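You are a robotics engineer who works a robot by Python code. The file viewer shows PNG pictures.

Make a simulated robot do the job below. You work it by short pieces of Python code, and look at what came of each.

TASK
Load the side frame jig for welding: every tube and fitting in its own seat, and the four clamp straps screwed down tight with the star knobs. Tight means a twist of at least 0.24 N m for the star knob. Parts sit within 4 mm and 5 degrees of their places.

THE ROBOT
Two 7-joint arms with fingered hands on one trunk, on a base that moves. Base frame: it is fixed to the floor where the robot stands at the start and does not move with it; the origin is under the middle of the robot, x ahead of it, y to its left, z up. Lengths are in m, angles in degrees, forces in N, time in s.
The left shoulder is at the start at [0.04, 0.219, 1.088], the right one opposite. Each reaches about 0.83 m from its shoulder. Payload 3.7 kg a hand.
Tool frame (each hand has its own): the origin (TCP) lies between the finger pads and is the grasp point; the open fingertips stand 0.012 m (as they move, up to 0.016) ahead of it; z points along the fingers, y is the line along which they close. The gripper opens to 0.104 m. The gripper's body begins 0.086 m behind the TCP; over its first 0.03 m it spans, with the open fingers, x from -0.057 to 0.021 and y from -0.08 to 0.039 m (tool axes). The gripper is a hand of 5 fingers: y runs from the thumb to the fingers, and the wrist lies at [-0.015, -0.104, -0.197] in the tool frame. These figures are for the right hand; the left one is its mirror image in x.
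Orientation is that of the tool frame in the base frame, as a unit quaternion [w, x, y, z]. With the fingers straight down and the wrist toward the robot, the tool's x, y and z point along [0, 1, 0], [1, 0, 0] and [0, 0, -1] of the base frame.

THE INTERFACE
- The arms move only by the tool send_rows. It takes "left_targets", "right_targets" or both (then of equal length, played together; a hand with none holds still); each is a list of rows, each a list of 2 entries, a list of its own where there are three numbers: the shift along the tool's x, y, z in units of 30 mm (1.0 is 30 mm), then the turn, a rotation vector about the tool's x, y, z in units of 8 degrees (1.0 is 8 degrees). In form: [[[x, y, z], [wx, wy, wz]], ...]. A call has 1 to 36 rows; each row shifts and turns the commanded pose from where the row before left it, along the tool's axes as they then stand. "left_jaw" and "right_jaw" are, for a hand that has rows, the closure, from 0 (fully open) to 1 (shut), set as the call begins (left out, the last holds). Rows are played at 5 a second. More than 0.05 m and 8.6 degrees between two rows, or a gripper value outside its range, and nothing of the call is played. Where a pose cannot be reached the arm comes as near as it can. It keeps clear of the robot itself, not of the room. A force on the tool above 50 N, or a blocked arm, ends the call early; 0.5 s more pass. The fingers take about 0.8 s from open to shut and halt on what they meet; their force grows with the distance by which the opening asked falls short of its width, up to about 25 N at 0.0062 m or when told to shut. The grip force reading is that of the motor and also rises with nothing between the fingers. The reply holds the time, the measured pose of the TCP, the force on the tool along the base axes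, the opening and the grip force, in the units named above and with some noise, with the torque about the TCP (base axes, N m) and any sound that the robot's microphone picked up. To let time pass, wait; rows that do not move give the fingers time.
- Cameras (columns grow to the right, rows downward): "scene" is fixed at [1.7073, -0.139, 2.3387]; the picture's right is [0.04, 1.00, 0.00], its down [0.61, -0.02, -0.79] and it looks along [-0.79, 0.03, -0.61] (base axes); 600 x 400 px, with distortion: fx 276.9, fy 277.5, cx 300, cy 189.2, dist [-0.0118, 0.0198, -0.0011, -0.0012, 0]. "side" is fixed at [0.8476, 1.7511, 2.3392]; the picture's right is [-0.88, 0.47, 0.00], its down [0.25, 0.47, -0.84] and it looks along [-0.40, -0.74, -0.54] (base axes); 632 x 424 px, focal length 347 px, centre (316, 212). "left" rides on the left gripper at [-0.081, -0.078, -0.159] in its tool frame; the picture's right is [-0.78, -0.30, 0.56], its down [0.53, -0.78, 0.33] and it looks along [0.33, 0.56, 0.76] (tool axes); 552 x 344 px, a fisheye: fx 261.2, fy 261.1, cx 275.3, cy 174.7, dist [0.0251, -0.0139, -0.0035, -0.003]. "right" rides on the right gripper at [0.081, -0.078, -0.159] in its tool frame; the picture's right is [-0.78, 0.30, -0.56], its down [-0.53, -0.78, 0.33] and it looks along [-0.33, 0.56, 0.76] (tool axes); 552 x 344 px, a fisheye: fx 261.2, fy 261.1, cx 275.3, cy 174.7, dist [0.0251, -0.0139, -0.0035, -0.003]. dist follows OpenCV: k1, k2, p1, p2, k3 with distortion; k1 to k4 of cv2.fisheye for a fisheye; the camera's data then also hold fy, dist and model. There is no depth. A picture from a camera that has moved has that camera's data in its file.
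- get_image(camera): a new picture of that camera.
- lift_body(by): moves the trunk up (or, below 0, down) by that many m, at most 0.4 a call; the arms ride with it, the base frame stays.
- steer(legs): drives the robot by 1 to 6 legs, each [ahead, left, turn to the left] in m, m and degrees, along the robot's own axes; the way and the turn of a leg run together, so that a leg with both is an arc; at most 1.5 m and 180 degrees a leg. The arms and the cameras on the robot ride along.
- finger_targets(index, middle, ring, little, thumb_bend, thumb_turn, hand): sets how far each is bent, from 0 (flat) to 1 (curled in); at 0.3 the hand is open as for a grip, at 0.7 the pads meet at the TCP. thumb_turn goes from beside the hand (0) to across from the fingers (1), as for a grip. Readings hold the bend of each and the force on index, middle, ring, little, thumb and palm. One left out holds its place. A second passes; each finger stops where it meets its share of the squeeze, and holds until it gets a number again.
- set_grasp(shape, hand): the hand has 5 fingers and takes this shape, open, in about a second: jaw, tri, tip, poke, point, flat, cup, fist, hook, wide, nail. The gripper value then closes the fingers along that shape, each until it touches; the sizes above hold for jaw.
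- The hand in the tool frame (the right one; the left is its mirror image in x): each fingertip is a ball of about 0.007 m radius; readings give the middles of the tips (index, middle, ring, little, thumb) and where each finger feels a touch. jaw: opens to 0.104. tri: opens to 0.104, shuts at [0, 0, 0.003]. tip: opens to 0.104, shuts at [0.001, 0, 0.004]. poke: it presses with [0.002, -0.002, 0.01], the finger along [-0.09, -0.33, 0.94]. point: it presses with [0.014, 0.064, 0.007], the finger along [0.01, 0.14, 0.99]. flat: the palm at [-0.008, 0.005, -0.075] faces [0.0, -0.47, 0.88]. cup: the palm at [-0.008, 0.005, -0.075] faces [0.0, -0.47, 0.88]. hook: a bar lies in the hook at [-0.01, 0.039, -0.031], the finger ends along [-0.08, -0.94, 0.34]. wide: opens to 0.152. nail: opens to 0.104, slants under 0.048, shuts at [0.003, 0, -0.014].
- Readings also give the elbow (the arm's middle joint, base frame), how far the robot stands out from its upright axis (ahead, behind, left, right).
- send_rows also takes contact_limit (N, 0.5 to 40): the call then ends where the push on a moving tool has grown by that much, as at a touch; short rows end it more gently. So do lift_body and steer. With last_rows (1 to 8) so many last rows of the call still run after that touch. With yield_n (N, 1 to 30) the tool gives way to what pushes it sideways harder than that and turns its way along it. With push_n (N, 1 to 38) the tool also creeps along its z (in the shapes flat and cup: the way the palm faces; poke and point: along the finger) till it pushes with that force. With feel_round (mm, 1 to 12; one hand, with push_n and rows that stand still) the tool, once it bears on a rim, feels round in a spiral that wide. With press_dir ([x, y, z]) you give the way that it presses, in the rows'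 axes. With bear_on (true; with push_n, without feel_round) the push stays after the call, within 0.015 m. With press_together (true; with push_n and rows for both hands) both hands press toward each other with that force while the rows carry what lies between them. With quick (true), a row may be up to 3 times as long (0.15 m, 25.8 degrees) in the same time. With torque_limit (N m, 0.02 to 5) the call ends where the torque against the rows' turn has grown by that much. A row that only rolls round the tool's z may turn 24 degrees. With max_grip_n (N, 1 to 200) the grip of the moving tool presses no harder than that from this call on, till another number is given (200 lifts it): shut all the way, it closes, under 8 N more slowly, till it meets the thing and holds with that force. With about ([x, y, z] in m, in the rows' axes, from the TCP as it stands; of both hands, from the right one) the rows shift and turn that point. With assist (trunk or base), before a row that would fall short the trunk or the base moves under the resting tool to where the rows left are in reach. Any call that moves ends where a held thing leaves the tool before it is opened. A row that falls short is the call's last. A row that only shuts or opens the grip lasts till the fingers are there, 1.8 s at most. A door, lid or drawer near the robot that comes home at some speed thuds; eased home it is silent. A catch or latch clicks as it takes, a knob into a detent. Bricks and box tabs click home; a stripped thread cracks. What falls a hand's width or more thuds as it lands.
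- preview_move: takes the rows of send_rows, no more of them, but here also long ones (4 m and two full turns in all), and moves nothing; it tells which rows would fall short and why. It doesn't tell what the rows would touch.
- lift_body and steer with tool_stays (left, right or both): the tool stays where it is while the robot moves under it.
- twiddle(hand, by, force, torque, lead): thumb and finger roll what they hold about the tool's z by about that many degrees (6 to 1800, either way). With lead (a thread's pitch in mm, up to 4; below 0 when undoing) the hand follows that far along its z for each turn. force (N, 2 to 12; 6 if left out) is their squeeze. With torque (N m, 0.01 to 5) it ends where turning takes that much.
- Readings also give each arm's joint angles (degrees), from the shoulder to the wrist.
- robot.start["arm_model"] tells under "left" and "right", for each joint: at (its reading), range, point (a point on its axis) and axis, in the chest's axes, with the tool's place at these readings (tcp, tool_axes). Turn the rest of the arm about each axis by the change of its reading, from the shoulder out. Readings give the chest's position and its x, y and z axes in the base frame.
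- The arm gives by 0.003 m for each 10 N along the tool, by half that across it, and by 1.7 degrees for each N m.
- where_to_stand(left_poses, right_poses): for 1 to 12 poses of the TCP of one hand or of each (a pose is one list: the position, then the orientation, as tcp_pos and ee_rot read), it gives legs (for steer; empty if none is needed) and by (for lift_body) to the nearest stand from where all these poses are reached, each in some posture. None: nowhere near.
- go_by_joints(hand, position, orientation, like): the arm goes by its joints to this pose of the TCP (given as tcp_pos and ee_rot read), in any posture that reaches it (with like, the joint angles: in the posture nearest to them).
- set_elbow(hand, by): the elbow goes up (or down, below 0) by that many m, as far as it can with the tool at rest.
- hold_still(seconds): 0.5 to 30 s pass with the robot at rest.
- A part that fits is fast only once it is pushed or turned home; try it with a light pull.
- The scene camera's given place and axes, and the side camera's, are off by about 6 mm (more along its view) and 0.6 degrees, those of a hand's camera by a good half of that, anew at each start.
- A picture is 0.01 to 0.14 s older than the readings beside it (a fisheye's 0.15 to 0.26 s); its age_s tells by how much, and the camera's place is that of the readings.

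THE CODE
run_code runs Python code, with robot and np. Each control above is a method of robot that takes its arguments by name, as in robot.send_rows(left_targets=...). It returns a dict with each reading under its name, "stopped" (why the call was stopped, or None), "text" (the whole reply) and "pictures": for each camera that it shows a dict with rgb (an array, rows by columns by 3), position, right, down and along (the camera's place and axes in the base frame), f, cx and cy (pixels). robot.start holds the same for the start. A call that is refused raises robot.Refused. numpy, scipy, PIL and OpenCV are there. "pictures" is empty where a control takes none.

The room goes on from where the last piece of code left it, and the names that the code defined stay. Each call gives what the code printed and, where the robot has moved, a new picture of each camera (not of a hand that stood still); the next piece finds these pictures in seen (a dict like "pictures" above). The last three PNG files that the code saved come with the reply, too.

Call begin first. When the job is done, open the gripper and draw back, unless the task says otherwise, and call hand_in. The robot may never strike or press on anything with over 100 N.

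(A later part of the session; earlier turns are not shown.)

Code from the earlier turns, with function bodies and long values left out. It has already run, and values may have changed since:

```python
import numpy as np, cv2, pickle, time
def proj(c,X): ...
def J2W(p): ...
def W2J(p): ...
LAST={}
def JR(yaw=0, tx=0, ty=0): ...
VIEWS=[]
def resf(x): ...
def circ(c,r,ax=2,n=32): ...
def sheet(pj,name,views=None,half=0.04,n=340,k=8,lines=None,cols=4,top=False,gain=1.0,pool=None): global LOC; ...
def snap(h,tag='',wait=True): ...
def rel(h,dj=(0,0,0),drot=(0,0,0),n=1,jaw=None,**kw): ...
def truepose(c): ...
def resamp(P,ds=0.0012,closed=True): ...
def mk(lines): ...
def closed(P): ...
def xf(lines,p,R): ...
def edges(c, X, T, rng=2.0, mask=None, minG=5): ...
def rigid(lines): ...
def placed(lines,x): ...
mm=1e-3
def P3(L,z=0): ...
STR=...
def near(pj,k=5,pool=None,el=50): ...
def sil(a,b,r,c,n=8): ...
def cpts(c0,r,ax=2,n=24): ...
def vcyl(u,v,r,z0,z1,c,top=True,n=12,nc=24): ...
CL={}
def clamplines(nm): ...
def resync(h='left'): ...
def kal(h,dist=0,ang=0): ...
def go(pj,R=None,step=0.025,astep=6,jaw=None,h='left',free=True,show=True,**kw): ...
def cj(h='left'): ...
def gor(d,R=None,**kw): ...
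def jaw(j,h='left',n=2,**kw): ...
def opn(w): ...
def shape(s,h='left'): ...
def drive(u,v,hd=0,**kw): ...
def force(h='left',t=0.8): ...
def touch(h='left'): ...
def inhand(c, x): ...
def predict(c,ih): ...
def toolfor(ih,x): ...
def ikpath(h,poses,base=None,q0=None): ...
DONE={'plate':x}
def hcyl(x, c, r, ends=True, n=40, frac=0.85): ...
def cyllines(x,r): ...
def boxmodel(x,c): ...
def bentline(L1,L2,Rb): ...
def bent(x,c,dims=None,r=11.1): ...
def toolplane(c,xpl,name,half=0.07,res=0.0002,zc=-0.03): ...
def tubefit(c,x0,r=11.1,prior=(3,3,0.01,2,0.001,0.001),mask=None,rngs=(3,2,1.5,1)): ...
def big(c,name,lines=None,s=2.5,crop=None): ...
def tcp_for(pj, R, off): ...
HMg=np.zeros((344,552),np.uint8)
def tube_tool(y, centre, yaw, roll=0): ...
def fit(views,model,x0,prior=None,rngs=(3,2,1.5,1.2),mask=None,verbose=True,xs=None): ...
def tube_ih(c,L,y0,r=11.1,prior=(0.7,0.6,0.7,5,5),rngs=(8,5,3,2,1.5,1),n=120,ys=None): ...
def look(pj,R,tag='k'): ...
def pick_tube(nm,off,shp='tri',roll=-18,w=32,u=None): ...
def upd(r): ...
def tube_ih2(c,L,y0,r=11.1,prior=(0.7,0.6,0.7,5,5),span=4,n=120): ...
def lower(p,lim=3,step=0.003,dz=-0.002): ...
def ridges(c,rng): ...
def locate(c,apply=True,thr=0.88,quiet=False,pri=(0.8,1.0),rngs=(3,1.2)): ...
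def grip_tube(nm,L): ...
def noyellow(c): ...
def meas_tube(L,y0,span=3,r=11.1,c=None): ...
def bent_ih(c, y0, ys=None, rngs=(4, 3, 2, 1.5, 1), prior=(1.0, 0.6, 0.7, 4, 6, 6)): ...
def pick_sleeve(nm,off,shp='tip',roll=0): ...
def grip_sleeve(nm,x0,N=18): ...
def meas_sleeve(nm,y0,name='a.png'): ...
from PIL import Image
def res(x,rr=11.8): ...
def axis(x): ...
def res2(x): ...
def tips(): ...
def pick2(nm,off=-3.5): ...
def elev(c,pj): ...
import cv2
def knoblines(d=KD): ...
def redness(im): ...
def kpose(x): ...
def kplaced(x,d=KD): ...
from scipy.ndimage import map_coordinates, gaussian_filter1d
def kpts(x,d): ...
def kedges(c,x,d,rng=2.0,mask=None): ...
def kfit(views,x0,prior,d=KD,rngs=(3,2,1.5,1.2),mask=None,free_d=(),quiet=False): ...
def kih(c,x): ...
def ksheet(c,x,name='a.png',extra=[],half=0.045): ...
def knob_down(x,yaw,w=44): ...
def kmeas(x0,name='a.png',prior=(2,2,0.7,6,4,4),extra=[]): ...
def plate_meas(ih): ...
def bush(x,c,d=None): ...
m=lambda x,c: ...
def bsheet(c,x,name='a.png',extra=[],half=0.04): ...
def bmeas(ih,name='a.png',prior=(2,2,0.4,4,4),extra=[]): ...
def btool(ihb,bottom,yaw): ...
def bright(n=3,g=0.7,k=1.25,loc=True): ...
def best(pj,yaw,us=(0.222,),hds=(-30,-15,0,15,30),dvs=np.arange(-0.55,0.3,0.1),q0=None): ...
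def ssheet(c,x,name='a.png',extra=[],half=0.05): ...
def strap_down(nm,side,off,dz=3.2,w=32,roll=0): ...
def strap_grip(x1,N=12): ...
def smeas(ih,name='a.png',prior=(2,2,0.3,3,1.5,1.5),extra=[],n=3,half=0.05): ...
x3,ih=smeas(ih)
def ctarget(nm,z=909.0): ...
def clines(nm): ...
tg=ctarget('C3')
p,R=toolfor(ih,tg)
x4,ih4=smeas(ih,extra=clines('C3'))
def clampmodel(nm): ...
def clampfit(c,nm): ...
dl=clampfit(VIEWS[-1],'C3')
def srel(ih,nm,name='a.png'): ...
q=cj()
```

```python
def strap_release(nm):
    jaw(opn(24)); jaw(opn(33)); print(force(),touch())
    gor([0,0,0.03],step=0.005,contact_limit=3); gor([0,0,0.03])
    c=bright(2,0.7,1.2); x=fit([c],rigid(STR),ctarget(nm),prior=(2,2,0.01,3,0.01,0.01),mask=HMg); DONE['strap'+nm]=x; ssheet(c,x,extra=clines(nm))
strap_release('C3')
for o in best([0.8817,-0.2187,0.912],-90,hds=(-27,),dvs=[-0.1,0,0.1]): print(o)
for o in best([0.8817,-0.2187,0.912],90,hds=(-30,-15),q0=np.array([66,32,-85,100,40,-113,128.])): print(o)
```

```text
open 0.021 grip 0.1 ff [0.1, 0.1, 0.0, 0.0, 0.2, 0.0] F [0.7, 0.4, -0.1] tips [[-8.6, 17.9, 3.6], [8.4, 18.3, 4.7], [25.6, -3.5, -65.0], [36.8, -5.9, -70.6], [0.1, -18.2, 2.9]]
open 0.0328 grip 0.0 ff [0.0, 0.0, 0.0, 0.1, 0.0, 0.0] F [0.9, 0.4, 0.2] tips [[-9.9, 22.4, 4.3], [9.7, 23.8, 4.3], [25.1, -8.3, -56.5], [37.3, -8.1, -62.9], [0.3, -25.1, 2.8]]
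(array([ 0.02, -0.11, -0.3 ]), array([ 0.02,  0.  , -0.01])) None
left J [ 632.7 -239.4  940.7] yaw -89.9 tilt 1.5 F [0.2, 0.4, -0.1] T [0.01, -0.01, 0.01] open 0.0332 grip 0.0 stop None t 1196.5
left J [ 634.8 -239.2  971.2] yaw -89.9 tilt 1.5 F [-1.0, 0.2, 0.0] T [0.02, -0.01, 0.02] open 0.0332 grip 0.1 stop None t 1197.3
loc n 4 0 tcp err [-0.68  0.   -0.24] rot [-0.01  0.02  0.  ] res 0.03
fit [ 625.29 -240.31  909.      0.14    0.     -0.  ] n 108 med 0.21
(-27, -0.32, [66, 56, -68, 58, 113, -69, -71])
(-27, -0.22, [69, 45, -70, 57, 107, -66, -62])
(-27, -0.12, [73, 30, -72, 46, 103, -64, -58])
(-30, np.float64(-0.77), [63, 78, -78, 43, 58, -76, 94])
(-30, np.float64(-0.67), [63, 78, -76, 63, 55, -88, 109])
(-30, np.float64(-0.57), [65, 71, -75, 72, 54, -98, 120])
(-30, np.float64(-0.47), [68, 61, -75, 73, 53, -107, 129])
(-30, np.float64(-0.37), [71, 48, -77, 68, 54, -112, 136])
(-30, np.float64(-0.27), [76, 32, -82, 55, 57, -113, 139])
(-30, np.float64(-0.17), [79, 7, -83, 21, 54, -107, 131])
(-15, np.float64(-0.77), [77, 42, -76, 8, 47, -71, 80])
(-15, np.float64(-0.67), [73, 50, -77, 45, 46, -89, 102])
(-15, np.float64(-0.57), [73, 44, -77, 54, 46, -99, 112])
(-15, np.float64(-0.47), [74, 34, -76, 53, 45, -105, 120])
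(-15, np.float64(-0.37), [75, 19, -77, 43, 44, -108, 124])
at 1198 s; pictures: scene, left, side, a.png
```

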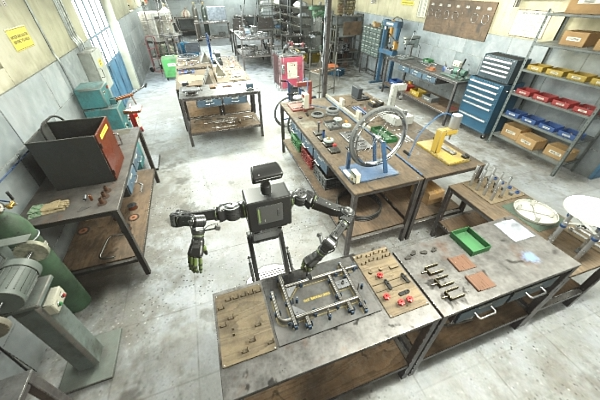

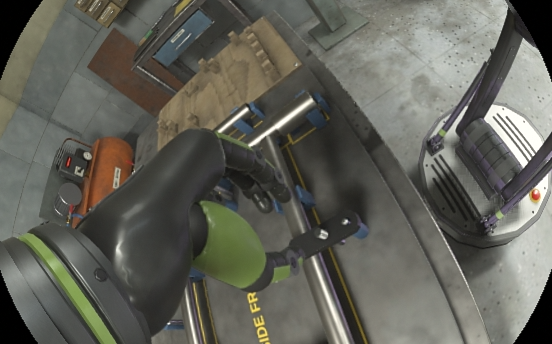

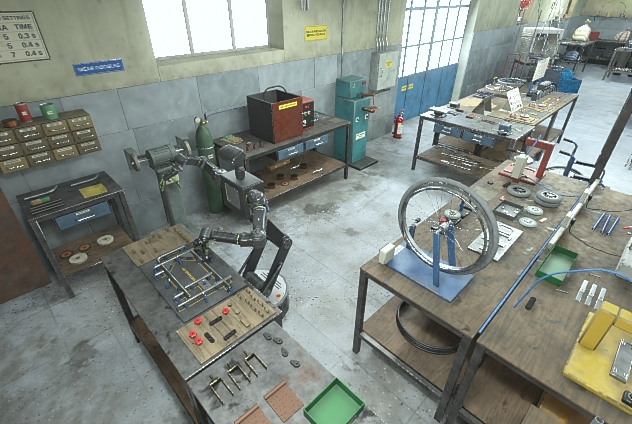

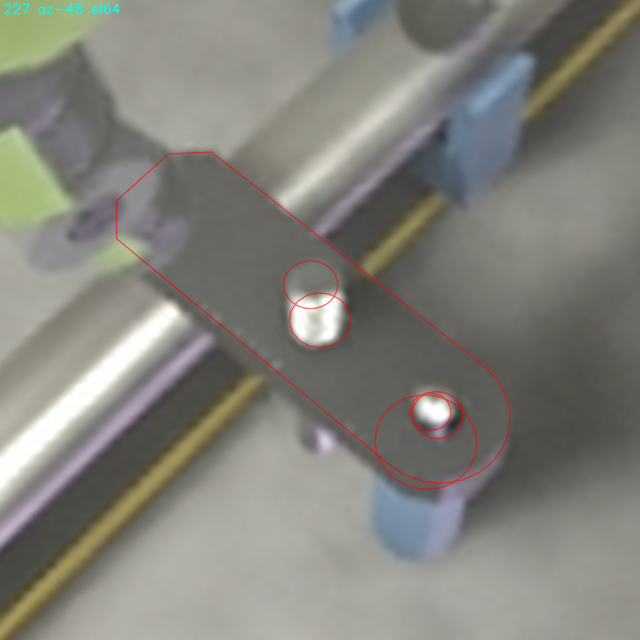

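```python
go([0.64,-0.25,0.99],JR(-80))
drive(0.218,0.14,0); drive(0.222,0.14,-15)
x1=strap_down('s2',-1,-3.0)
```

```text
left J [ 639.5 -250.4  991.4] yaw -79.9 tilt 0.1 F [0.3, 0.0, -0.8] T [0.03, 0.01, 0.02] open 0.0332 grip 0.0 stop None t 1199.3
base [ 0.2182  0.1355 -0.1297] None
base [  0.2193   0.1389 -14.5297] None
left J [824.1 199.7 959.1] yaw -89.8 tilt 0.3 F [-0.1, -0.9, -0.7] T [0.02, 0.01, -0.01] open 0.0325 grip 0.1 stop None t 1207.4
left J [825.5 198.6 900.6] yaw -89.7 tilt 0.3 F [0.1, -0.1, -0.1] T [-0.01, 0.01, 0.0] open 0.0325 grip 0.0 stop None t 1209.1
loc n 9 0 tcp err [-0.88 -0.05  0.31] rot [-0.01  0.01 -0.02] res 0.02
fit [826.11 199.12 878.35   0.21] n 91 med 0.18
[ 1.4268 -0.6432 22.8655]
left J [824.5 198.1 879.1] yaw -89.7 tilt 0.3 F [-0.5, -0.4, -0.7] T [0.04, 0.01, -0.02] open 0.0325 grip 0.1 stop None t 1211.4
(array([-0.45, -0.24, -0.06]), array([ 0.02, -0.02, -0.03])) None
loc n 9 0 tcp err [-0.82 -0.05  0.33] rot [-0.01  0.01 -0.02] res 0.03
fit [827.51 198.47 878.35   0.19] n 62 med 0.28
[ 3.7061 -0.0683  1.1939]
at 1213 s; pictures: scene, right, left, side, a.png
```

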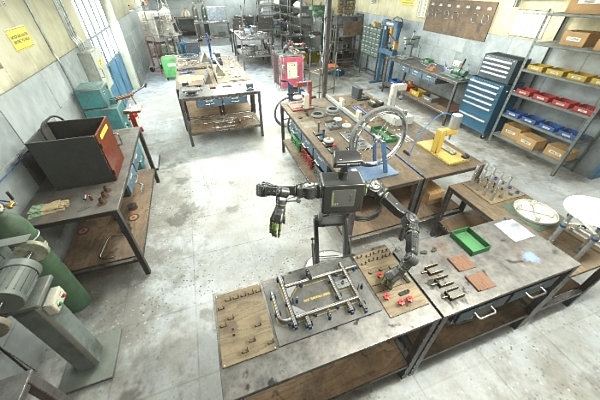

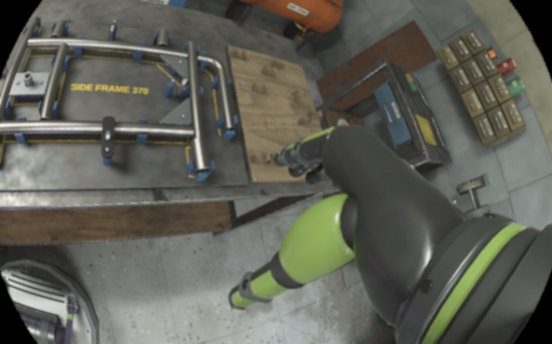

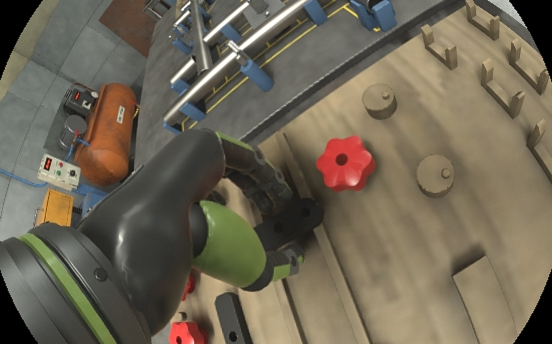

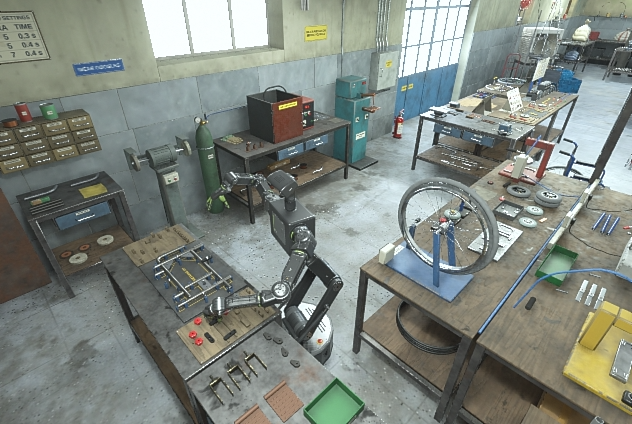

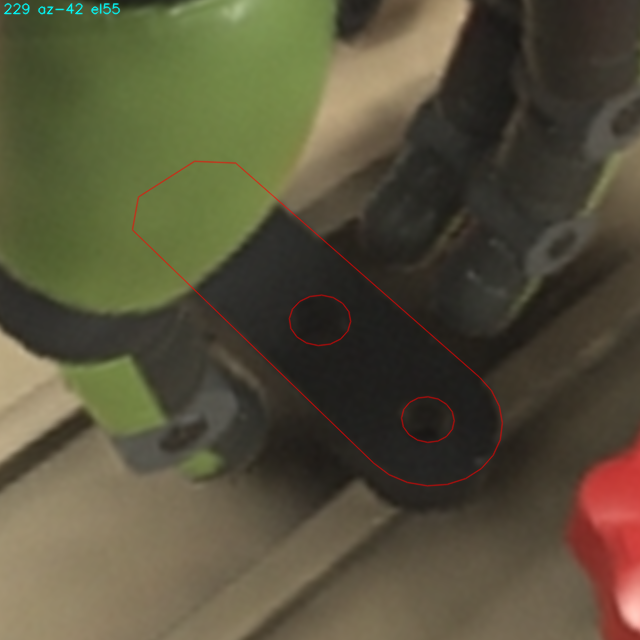

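```python
gor([0.0008,0,-0.0011],step=0.0014,contact_limit=2); print(touch())
x2,ih=strap_grip(x1)
t=touch()
if all(t[i] is not None for i in (0,1,4)):
    gor([0,0,0.03],step=0.004); print(force(),touch())
    x3,ih=smeas(ih)
```

```text
left J [824.7 197.8 877.2] yaw -89.7 tilt 0.3 F [-0.1, 0.6, -0.7] T [0.01, -0.01, 0.03] open 0.0325 grip 0.0 stop None t 1213.3
None
open 0.0248 grip 0.2 ff [0.0, 0.0, 0.0, 0.0, 0.0, 0.0] F [0.3, 0.3, 1.1] tips [[-8.7, 20.4, 3.9], [8.6, 19.5, 4.2], [25.3, -7.2, -54.8], [35.2, -8.2, -60.6], [-0.1, -20.6, 2.6]]
open 0.0177 grip 12.4 ff [5.5, 5.2, 0.1, 0.0, 10.7, 0.0] F [0.5, 0.3, -0.9] tips [[-9.4, 15.2, 3.0], [8.4, 15.4, 4.4], [24.8, -7.7, -62.3], [35.7, -7.2, -68.7], [0.7, -16.6, 2.2]]
[[ -9.4  15.2   3. ]
 [  8.4  15.4   4.4]
 [  0.7 -16.6   2.2]] [[-0.0085, 0.0108, 0.004], [0.0081, 0.0103, 0.0041], None, None, [-0.0001, -0.0113, 0.0026]] (array([ 0.06, -0.01,  0.05]), array([ 0.02, -0.05, -0.05]))
loc n 9 0 tcp err [-0.99 -0.05  0.4 ] rot [-0.01  0.01 -0.02] res 0.03
fit [827.52 199.93 878.35   0.23] n 72 med 0.24
[ 3.8507 -2.0826 -1.028 ]
left J [824.5 198.1 907.8] yaw -89.7 tilt 0.3 F [1.6, -0.6, -0.4] T [-0.02, 0.0, 0.01] open 0.0169 grip 12.2 stop None t 1221.1
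(array([ 0.1 ,  0.3 , -1.32]), array([ 0.  ,  0.01, -0.03])) [[-0.0092, 0.0103, 0.0037], [0.0092, 0.0105, 0.0037], None, None, [-0.0012, -0.0111, 0.0029]]
loc n 9 0 tcp err [-0.87 -0.04  0.29] rot [-0.01  0.01 -0.02] res 0.02
fit [825.81 202.27 908.78   0.7    2.18   1.2 ] n 117 med 0.43
in hand [ 2.1 -4.1 -0.9] [[-0.0087, 0.0105, 0.0042], [0.0096, 0.0105, 0.0037], None, None, [-0.0002, -0.0119, 0.0036]]
at 1223 s; pictures: scene, left, side, a.png
```

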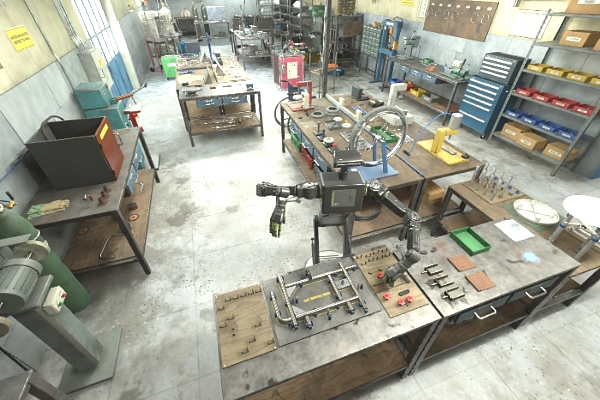

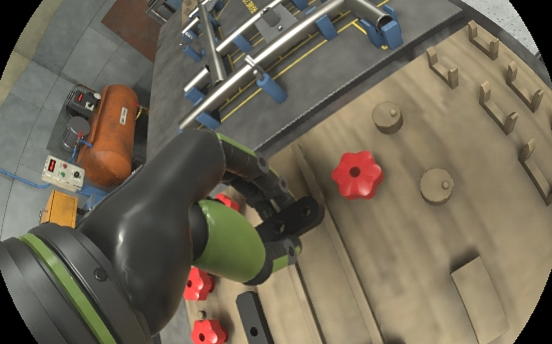

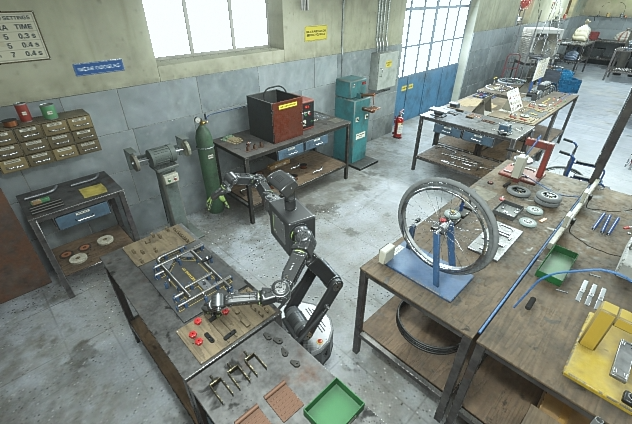

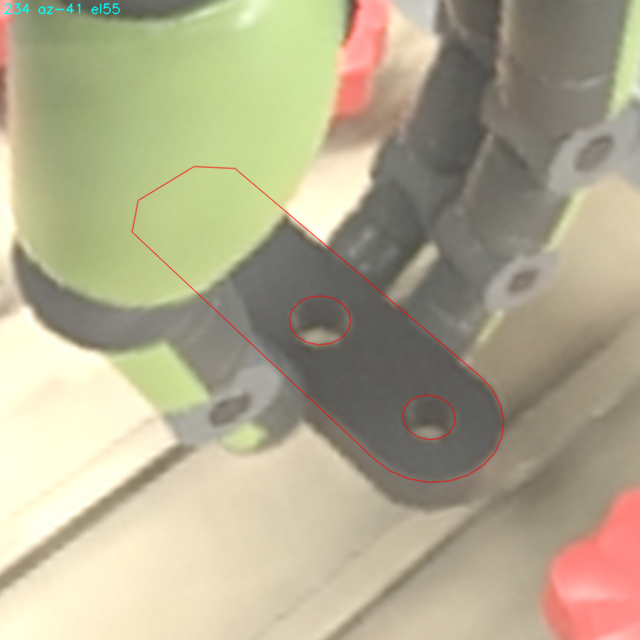

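```python
ih=(ih[0]+np.array([0.2,0.2,0.5])*mm,)+tuple(ih[1:])
gor([0,0,0.075],step=0.012)
go([0.70,0.14,0.99],JR(-45)); go([0.70,0.18,0.99],JR(0))
drive(0.222,0.14,0); drive(0.222,-0.58,0); drive(0.222,-0.58,-22); print(cj(),touch())
go([0.78,-0.35,0.99],JR(20)); go([0.84,-0.25,0.99],JR(70))
tg=ctarget('C2'); p,R=toolfor(ih,tg); print(tg,p)
go(p+[0,0,0.08],R); go(p+[0,0,0.0275],R,step=0.008); print(LAST['left_joint angles'])
e,x4,ih4=srel(ih,'C2')
```

```text
left J [823.9 199.6 983.5] yaw -89.7 tilt 0.3 F [-0.2, 0.2, -1.3] T [0.02, -0.02, -0.01] open 0.0165 grip 11.9 stop None t 1225.6
left J [700.5 141.3 989. ] yaw -45.1 tilt 0.3 F [-0.7, -0.4, -1.0] T [-0.05, 0.03, 0.03] open 0.0173 grip 12.6 stop None t 1228.4
left J [700.4 179.4 989.7] yaw 0.3 tilt 0.1 F [0.4, 0.4, -0.8] T [-0.02, 0.0, 0.01] open 0.0159 grip 12.7 stop None t 1230.7
base [ 0.2284  0.1413 -0.1297] None
base [ 0.2188 -0.5581  0.0703] None
base [  0.2169  -0.5777 -22.4297] None
[ 0.695  -0.6096  0.9899] [[-0.0077, 0.0092, 0.0033], [0.0082, 0.0099, 0.0037], None, None, [0.0003, -0.0109, 0.0032]]
left J [ 778.  -349.2  988.5] yaw 20.0 tilt 0.2 F [-0.2, -0.8, -0.6] T [-0.02, -0.02, -0.01] open 0.016 grip 12.0 stop None t 1243.6
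left J [ 839.5 -249.9  989.6] yaw 70.2 tilt 0.2 F [-0.3, -0.5, -0.5] T [0.02, -0.01, 0.03] open 0.016 grip 11.8 stop None t 1246.3
[ 881.7818 -218.6061  909.      179.5775    0.        0.    ] [ 0.8842 -0.2148  0.9087]
left J [ 884.1 -214.7  989.6] yaw 89.1 tilt 2.4 F [0.1, -0.5, -0.4] T [0.0, 0.0, -0.04] open 0.016 grip 11.9 stop None t 1247.9
left J [ 884.1 -215.   934.9] yaw 89.0 tilt 2.4 F [0.2, -0.2, -2.0] T [0.03, -0.02, -0.01] open 0.016 grip 12.3 stop None t 1250.2
[70.7, 58.2, -72.3, 62.4, 45.1, -103.0, 110.9]
loc n 16 0 tcp err [-0.57  0.01  0.34] rot [-0.    0.01  0.  ] res 0.04
fit [ 881.31 -218.19  935.94  180.69    0.48   -0.44] n 64 med 0.36
in hand [ 2.3 -3.3 -0.4] [[-0.0082, 0.0104, 0.0037], [0.0092, 0.0103, 0.0043], None, None, [0.0, -0.0106, 0.0036]]
fit [0.13 0.16] n 73 med 0.14
strap - stud [-0.6   0.26] yaw err 1.1 top z 935.9
at 1252 s; pictures: scene, right, left, side, a.png
```

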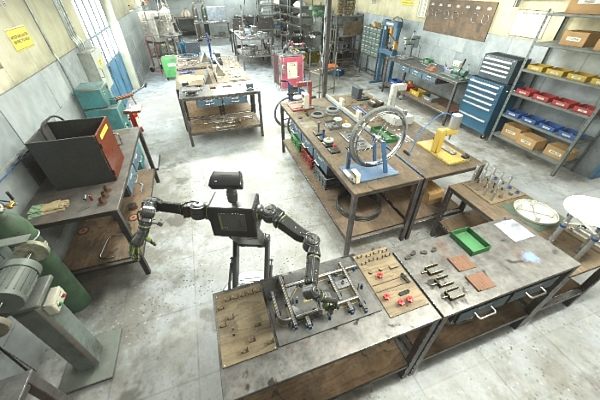

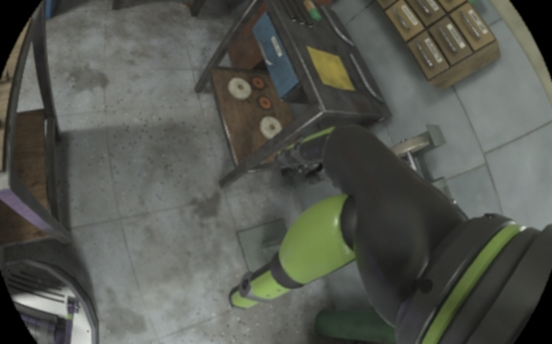

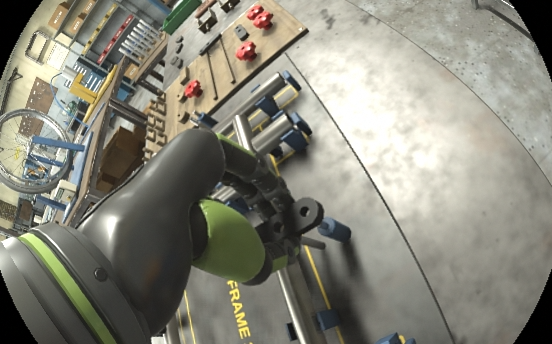

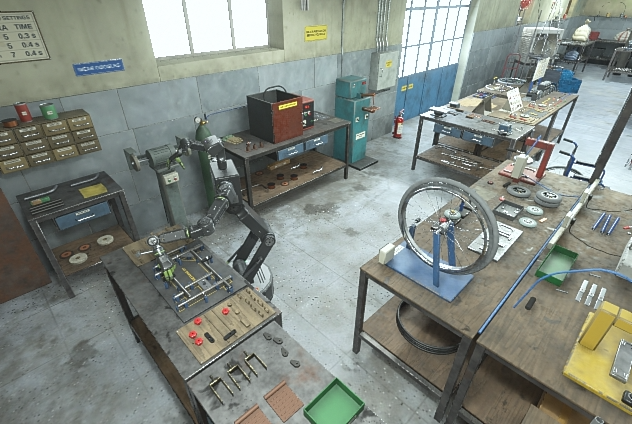

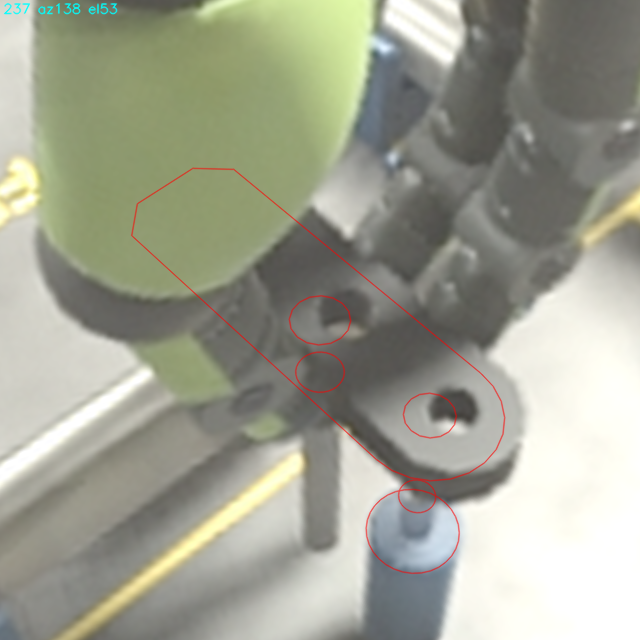

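```python
def coarse(c,model,x0,span=6,step=0.5,mask=None):
    g=cv2.GaussianBlur(np.log(c['rgb'].astype(np.float32).mean(2)+15),(0,0),0.7); gx=cv2.Sobel(g,cv2.CV_32F,1,0)/8; gy=cv2.Sobel(g,cv2.CV_32F,0,1)/8
    X,T=model(np.array(x0,float),c); U0=proj(c,J2W(X)); t=proj(c,J2W(X+T*1e-4))-U0; n=np.c_[t[:,1],-t[:,0]]; n/=np.linalg.norm(n,axis=1)[:,None]
    ok=np.ones(len(X),bool) if mask is None else ~mask[np.clip(U0[:,1].astype(int),0,343),np.clip(U0[:,0].astype(int),0,551)].astype(bool)
    Ju=proj(c,J2W(X+[1e-3,0,0]))-U0; Jv=proj(c,J2W(X+[0,1e-3,0]))-U0; res=[]
    for du in np.arange(-span,span+.01,step):
        for dv in np.arange(-span,span+.01,step):
            U=U0+Ju*du+Jv*dv; a=map_coordinates(gx,[U[:,1],U[:,0]],order=1)*n[:,0]+map_coordinates(gy,[U[:,1],U[:,0]],order=1)*n[:,1]
            res.append((np.mean(np.minimum(np.abs(a[ok]),0.12)),du,dv))
    res.sort(reverse=True); x=np.array(x0,float); x[:2]+=res[0][1:]; print('coarse',np.round(res[0],3)); return x
THM=np.zeros((344,552),bool); THM[:]=False
im=VIEWS[-1]['rgb'].astype(int); gm=((im[...,1]-im[...,2]>25)&(im[...,1]>=im[...,0]-5)).astype(np.uint8); gm[:190]=0; gm[:,275:]=0
n_,lab,st_,_=cv2.connectedComponentsWithStats(gm); THM=cv2.dilate((lab==1+np.argmax(st_[1:,4])).astype(np.uint8),np.ones((7,7),np.uint8)).astype(bool)
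def smeas(ih,name='a.png',prior=(2,2,0.3,3,1.5,1.5),extra=[],n=3,half=0.05):
    c=bright(n,0.7,1.15); xp=predict(c,ih); xp=coarse(c,rigid(STR),xp,mask=THM)
    x=fit([c],rigid(STR),xp,prior=prior,rngs=(2,1.5,1.2),mask=THM); ih2=inhand(c,x); print('in hand',np.round(ih2[0]*1e3,1),touch())
    ssheet(c,x,name,extra,half); return x,ih2
e,x4,ih4=srel(ih,'C2')
```

```text
loc n 15 0 tcp err [-0.59 -0.    0.28] rot [-0.    0.01  0.01] res 0.03
coarse [0.08 2.   4.5 ]
fit [ 883.11 -214.21  935.77  179.26   -1.46   -0.88] n 115 med 0.28
in hand [ 0.5  0.8 -0.2] [[-0.0082, 0.0104, 0.0037], [0.0082, 0.0099, 0.004], None, None, [0.0002, -0.0115, 0.0033]]
fit [0.08 0.26] n 72 med 0.12
strap - stud [1.25 4.13] yaw err -0.3 top z 935.8
at 1253 s; pictures: scene, side, a.png
```

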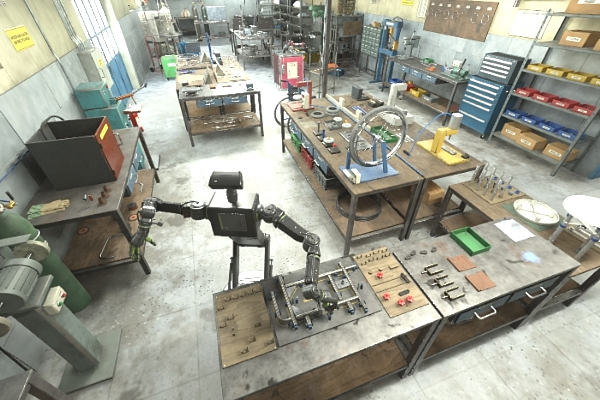

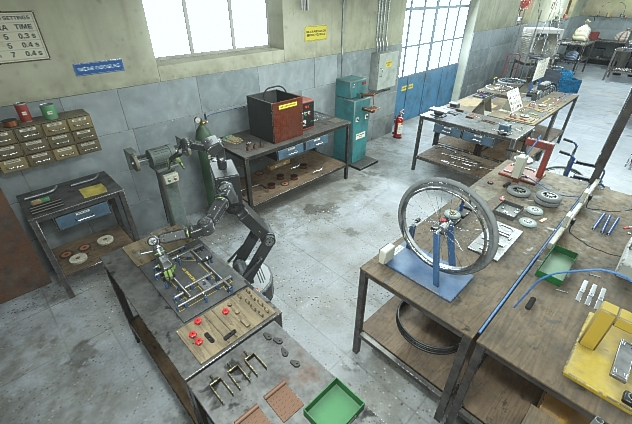

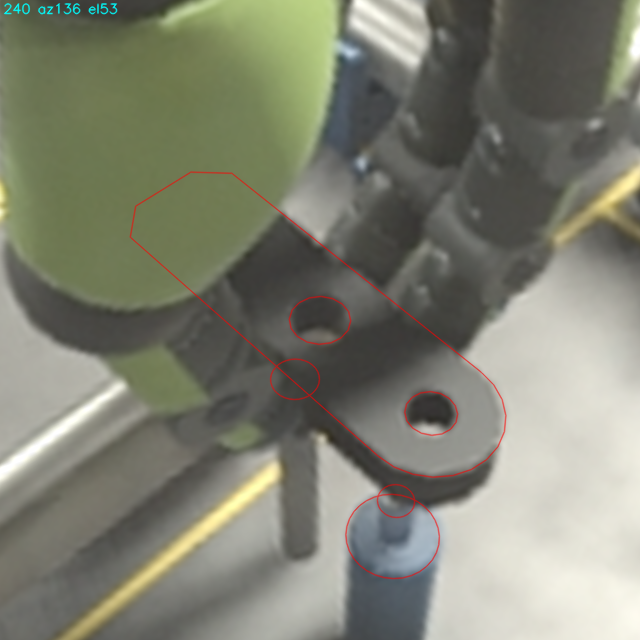

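```python
p,R=toolfor(ih4,tg)
gor([-e[0]*mm,-e[1]*mm,-0.002],step=0.002)
e,x4,ih4=srel(ih4,'C2')
```

```text
left J [ 882.8 -217.8  934.2] yaw 89.0 tilt 2.4 F [0.1, -0.1, -1.0] T [0.0, 0.0, -0.01] open 0.016 grip 11.7 stop None t 1254.9
loc n 17 0 tcp err [0.21 0.01 0.05] rot [ 0.   -0.   -0.01] res 0.01
coarse [ 0.079 -1.    -3.   ]
fit [ 880.87 -219.41  934.26  178.71   -2.6    -1.66] n 115 med 0.28
in hand [ 2.  -1.7 -0.1] [[-0.0088, 0.0102, 0.0042], [0.0091, 0.0099, 0.0035], None, None, [0.0006, -0.011, 0.0031]]
fit [-0.25 -1.16] n 72 med 0.18
strap - stud [-0.66  0.36] yaw err -0.9 top z 934.3
at 1256 s; pictures: scene, left, side, a.png
```

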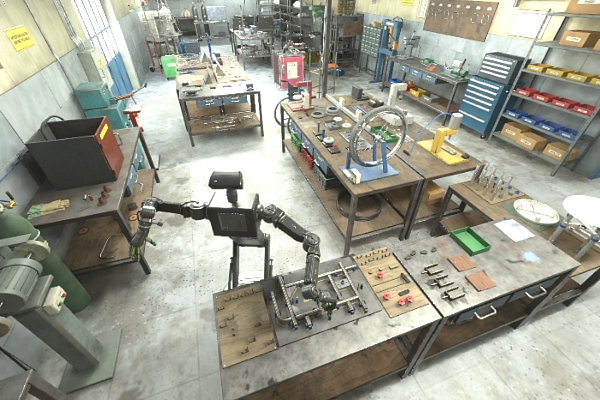

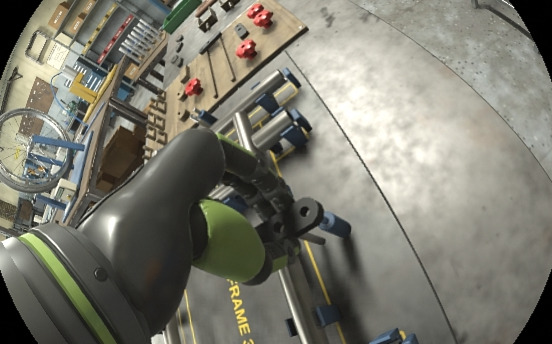

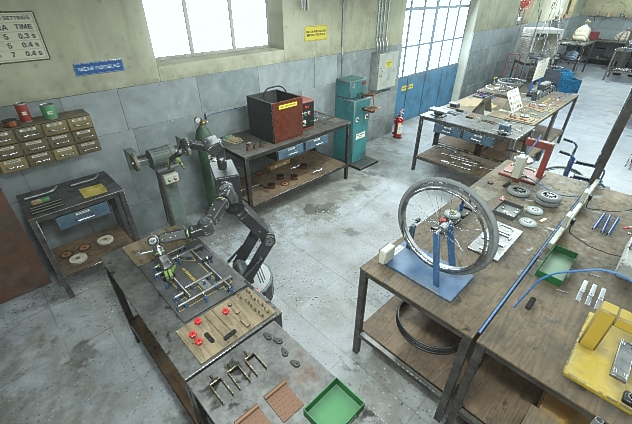

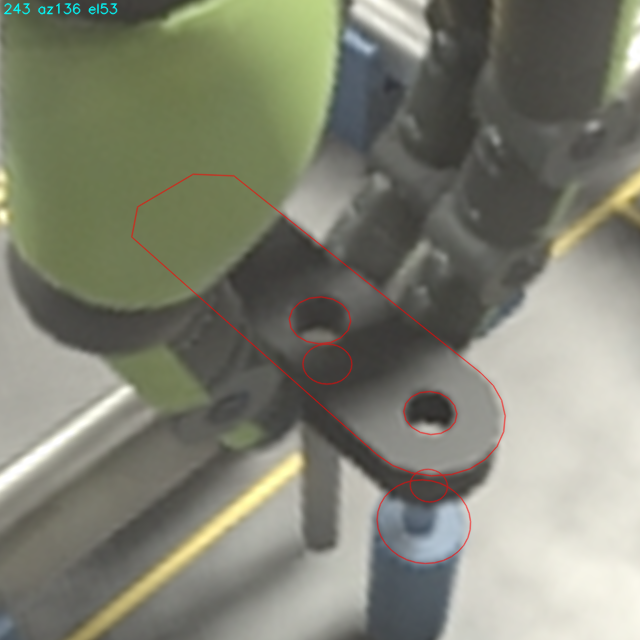

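```python
ims=[]
for i in (231,234,237,240,243):
    v=VIEWS[i]; im=cv2.resize(v['rgb'][170:290,220:340],None,fx=3,fy=3,interpolation=cv2.INTER_CUBIC).copy()
    pt,Rt=truepose(v); u=(proj(v,pt)-[220,170]+0.5)*3; cv2.drawMarker(im,tuple(u.astype(int)),(255,0,0),0,10)
    print(i,np.round(Rt.T@(np.array(v['position'])-pt)*1e3,2),np.round(proj(v,pt),2),np.round(np.array(v['tips'])[[0,1,4]]*1e3,1).tolist())
    for k in range(0,360,60): im[k,:]=(0,255,255); im[:,k]=(0,255,255)
    ims.append(im)
Image.fromarray(np.hstack(ims)).save('a.png')
```

```text
231 [ -78.36  -75.61 -159.44] [281.82 222.81] [[-9.4, 15.2, 3.0], [8.4, 15.4, 4.4], [0.7, -16.6, 2.2]]
234 [ -78.84  -76.8  -157.83] [279.38 220.97] [[-9.4, 15.2, 3.0], [8.6, 16.1, 4.3], [-1.2, -16.8, 2.7]]
237 [ -81.67  -73.43 -159.82] [279.21 227.46] [[-7.6, 14.9, 4.5], [9.0, 15.4, 4.4], [-0.1, -16.6, 3.3]]
240 [ -81.69  -73.33 -159.82] [279.22 227.61] [[-7.6, 14.9, 4.5], [9.0, 15.4, 4.4], [-0.1, -16.6, 3.3]]
243 [ -79.73  -75.31 -158.44] [279.68 223.71] [[-7.6, 14.9, 4.5], [9.0, 15.4, 4.4], [-0.1, -16.6, 3.3]]
at 1256 s; pictures: a.png
```

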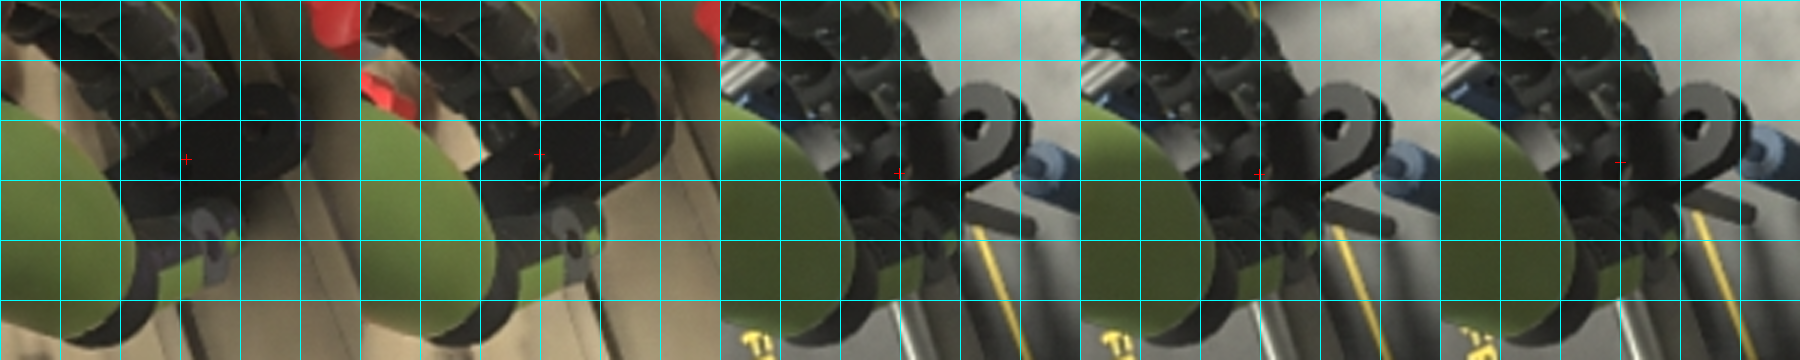

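```python
from scipy.spatial.transform import Rotation as Ro
_truepose=truepose
A_=[];B_=[]
for v in VIEWS:
    if v['cam']!='left' or v['id']<60: continue
    pt,Rt=_truepose(v); Cm=np.c_[v['right'],v['down'],v['along']]
    A_.append(Cm.T@(pt-np.array(v['position']))); B_.append(Cm.T@Rt)
A_=np.array(A_); print(A_.mean(0)*1e3,A_.std(0)*1e3)
CT_p=np.median(A_,0); CT_R=Ro.from_matrix(np.array(B_)).mean().as_matrix(); print(np.degrees((Ro.from_matrix(np.array(B_))*Ro.from_matrix(CT_R).inv()).as_rotvec().std(0)))
def truepose(c):
    Cm=np.c_[c['right'],c['down'],c['along']]; return np.array(c['position'])+Cm@CT_p, Cm@CT_R
ihg=inhand(VIEWS[231],x2[:4]); print('at grip',ihg[0]*1e3)
print('now',inhand(VIEWS[243],x4)[0]*1e3)
```

```text
[  3.8852  36.371  189.1837] [0.829  1.0504 0.8381]
[0.0838 0.0896 0.0879]
at grip [ 2.7141 -1.246  -0.4898]
now [ 2.2467 -1.168  -0.61  ]
at 1256 s; pictures: none, as the robot has not moved
```

```python
ih4=inhand(VIEWS[243],x4)
q=cj()+[0.0006,-0.0003,0]
go(q+[0,0,-0.001],step=0.002); go(q+[0,0,-0.027],step=0.002,contact_limit=2.5,free=False); print(force(),touch())
e,x5,ih5=srel(ih4,'C2')
```

```text
left J [ 883.3 -218.3  934.2] yaw 89.0 tilt 2.5 F [0.5, -1.6, -0.6] T [0.01, -0.01, 0.03] open 0.016 grip 12.5 stop None t 1256.8
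STOPPED: stopped in row 15 (left hand): the force on the tool changed by as much as was asked; the commanded pose now lies on the row's line, as far along as the tool got
left J [ 882.7 -218.   910. ] yaw 89.0 tilt 2.4 F [0.5, 0.5, -0.2] T [-0.02, -0.02, -0.04] open 0.0161 grip 12.2 stop stopped in row 15 (left hand): the force on the tool changed by as much as was asked; the commanded pose now lies on the row's line, as far along as the tool got t 1260.3
(array([0.71, 0.04, 0.16]), array([-0.04,  0.01,  0.  ])) [[-0.0069, 0.0103, 0.0038], [0.0084, 0.0096, 0.0043], None, None, [0.0004, -0.0107, 0.003]]
loc n 7 0 tcp err [ 0.21 -0.   -0.15] rot [ 0. -0.  0.] res 0.03
coarse [0.078 0.    0.5  ]
fit [ 881.46 -219.35  912.51  178.57   -3.8    -1.22] n 118 med 0.28
in hand [ 2.2 -0.8 -0.6] [[-0.0081, 0.0104, 0.0043], [0.0091, 0.01, 0.0036], None, None, [0.0004, -0.0103, 0.0033]]
fit [ 0.1  -0.28] n 60 med 0.13
strap - stud [-0.42 -0.47] yaw err -1.0 top z 912.5
at 1263 s; pictures: scene, left, side, a.png
```

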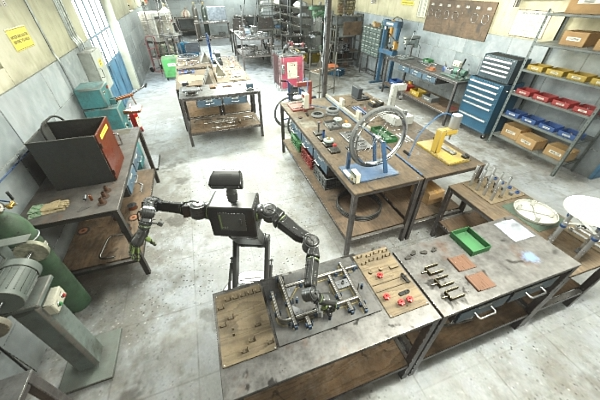

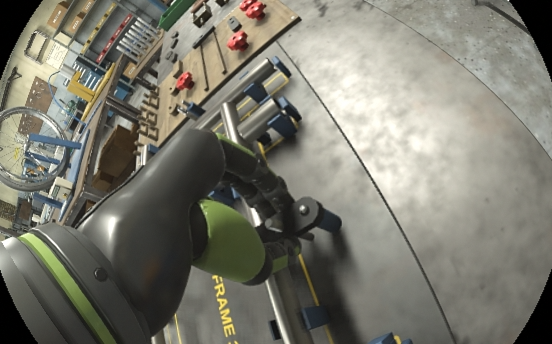

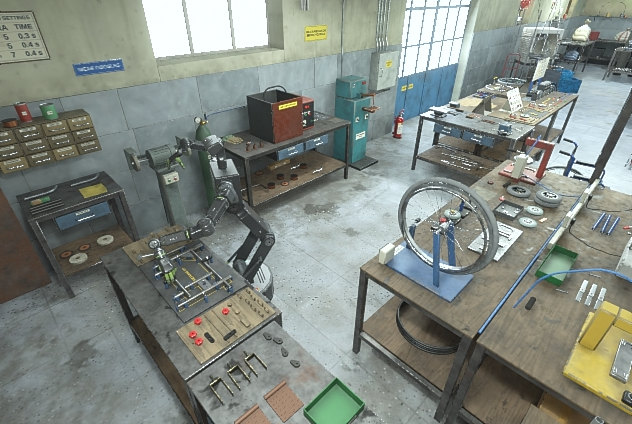

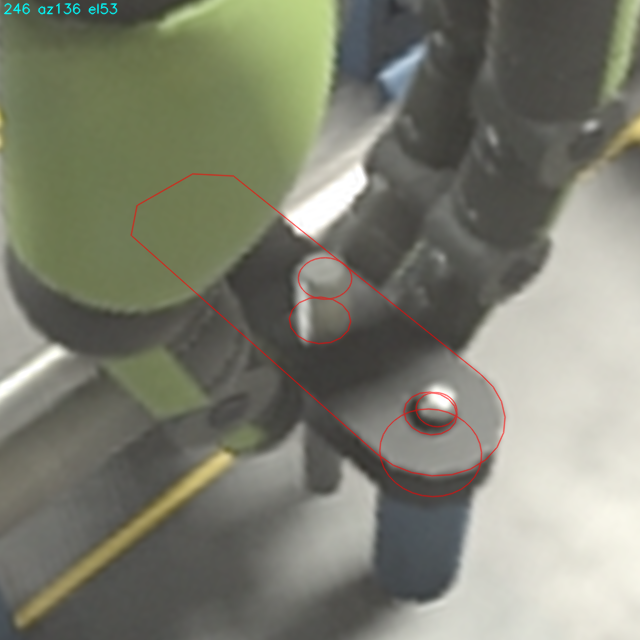

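```python
q=cj(); go(q,JR(89.5),astep=1); go(q+[0,0,-0.005],step=0.0015,contact_limit=2.5,free=False); print(force(),touch())
strap_release('C2')
```

```text
left J [ 883.1 -218.2  910.1] yaw 89.4 tilt 0.3 F [-0.7, 0.0, -0.4] T [0.03, 0.01, 0.0] open 0.0161 grip 11.8 stop None t 1263.9
STOPPED: stopped in row 4 (left hand): the force on the tool changed by as much as was asked; the commanded pose now lies on the row's line, as far along as the tool got
left J [ 883.2 -218.3  910. ] yaw 89.4 tilt 0.2 F [-0.1, -0.3, -0.4] T [0.03, 0.0, 0.0] open 0.0161 grip 12.1 stop stopped in row 4 (left hand): the force on the tool changed by as much as was asked; the commanded pose now lies on the row's line, as far along as the tool got t 1265.3
(array([-0.43, -0.16,  0.06]), array([-0.02, -0.03,  0.05])) [[-0.0079, 0.0095, 0.0035], [0.0088, 0.0102, 0.0039], None, None, [0.0004, -0.0121, 0.0024]]
open 0.0245 grip 0.0 ff [0.1, 0.0, 0.0, 0.0, 0.0, 0.0] F [0.2, -0.5, 0.3] tips [[-8.7, 19.1, 4.1], [9.4, 19.4, 3.8], [25.3, -7.5, -60.4], [36.8, -8.0, -65.8], [0.5, -19.6, 3.6]]
open 0.0322 grip 0.0 ff [0.0, 0.0, 0.1, 0.1, 0.0, 0.0] F [-0.2, -0.5, -0.3] tips [[-10.0, 23.1, 3.4], [8.3, 23.0, 4.6], [25.6, -6.5, -56.1], [36.0, -7.9, -62.3], [0.2, -24.4, 3.4]]
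(array([ 0.19, -0.08, -0.03]), array([0.  , 0.01, 0.01])) None
left J [ 882.2 -218.6  939.7] yaw 89.4 tilt 0.2 F [-0.2, -0.5, -0.2] T [0.02, -0.01, 0.02] open 0.0321 grip 0.1 stop None t 1271.0
left J [ 883.3 -218.3  970.4] yaw 89.4 tilt 0.2 F [0.0, 0.7, -0.5] T [-0.02, -0.01, -0.03] open 0.0321 grip 0.1 stop None t 1271.9
loc n 19 1 tcp err [0.46 0.99 0.39] rot [ 0.02  0.01 -0.02] res 0.06
fit [ 880.28 -218.84  909.    180.44   -0.     -0.  ] n 116 med 0.28
at 1273 s; pictures: scene, left, side, a.png
```

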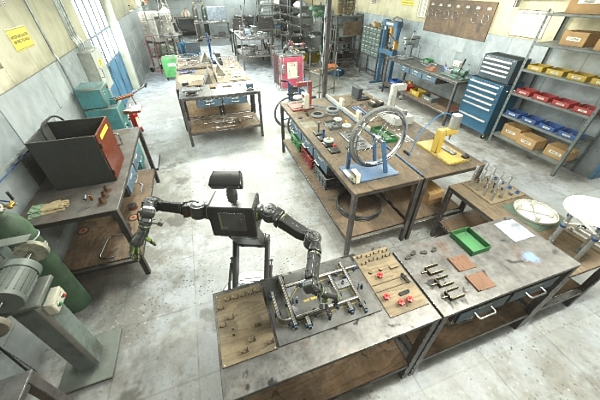

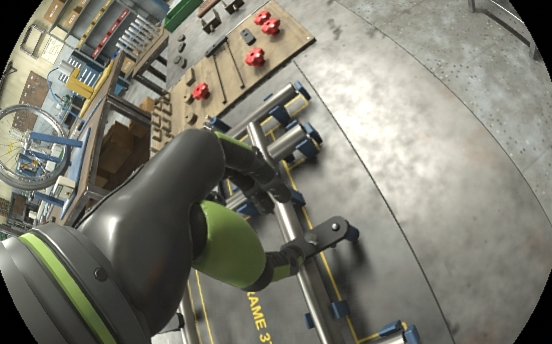

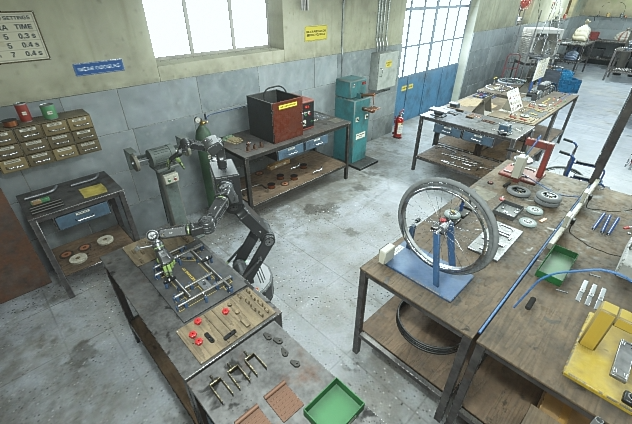

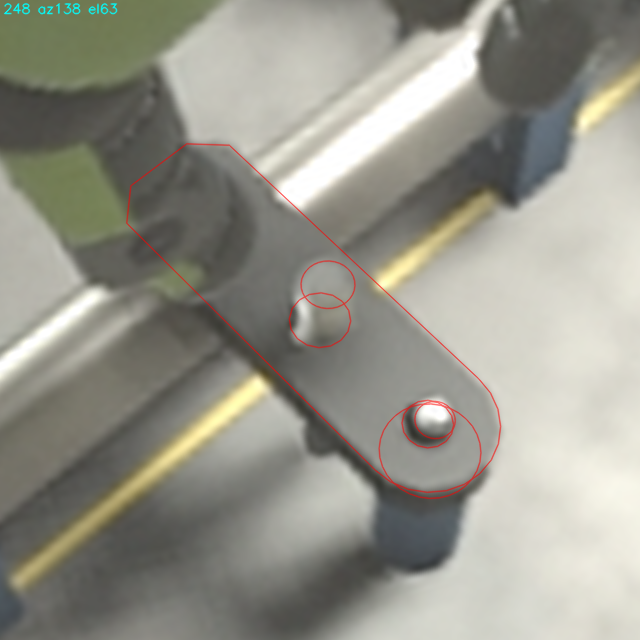

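```python
go([0.80,-0.23,0.99],JR(90))
drive(0.218,-0.03,-20); print(cj())
x1=strap_down('s1',+1,0.0)
```

```text
left J [ 800.7 -231.6  990.7] yaw 89.8 tilt 0.1 F [-0.5, 0.5, 0.7] T [0.01, -0.02, -0.01] open 0.0321 grip 0.0 stop None t 1274.5
base [  0.2087  -0.0285 -20.2297] None
[0.7745 0.3436 0.9899]
left J [822.7 324.8 957.5] yaw 94.2 tilt 0.1 F [-0.3, -0.3, -0.7] T [0.0, 0.05, -0.03] open 0.0321 grip 0.2 stop None t 1280.2
left J [824.  324.2 900.3] yaw 94.2 tilt 0.2 F [-0.8, 0.2, 0.0] T [0.05, -0.05, 0.01] open 0.0321 grip 0.0 stop None t 1282.1
loc n 0 0 tcp err [0. 0. 0.] rot [0. 0. 0.] res None
fit [822.08 323.29 878.33   5.27] n 146 med 0.2
[ 0.7829 -0.0026 22.0424]
left J [822.2 324.6 880.2] yaw 94.2 tilt 0.2 F [0.2, 0.2, -0.1] T [-0.01, 0.03, -0.01] open 0.0321 grip 0.1 stop None t 1284.4
(array([0.14, 0.08, 0.08]), array([ 0.01,  0.01, -0.01])) None
loc n 0 0 tcp err [0. 0. 0.] rot [0. 0. 0.] res None
fit [821.81 324.96 878.33   4.63] n 122 med 0.2
[0.2255 0.2765 1.8848]
at 1286 s; pictures: scene, right, left, side, a.png
```

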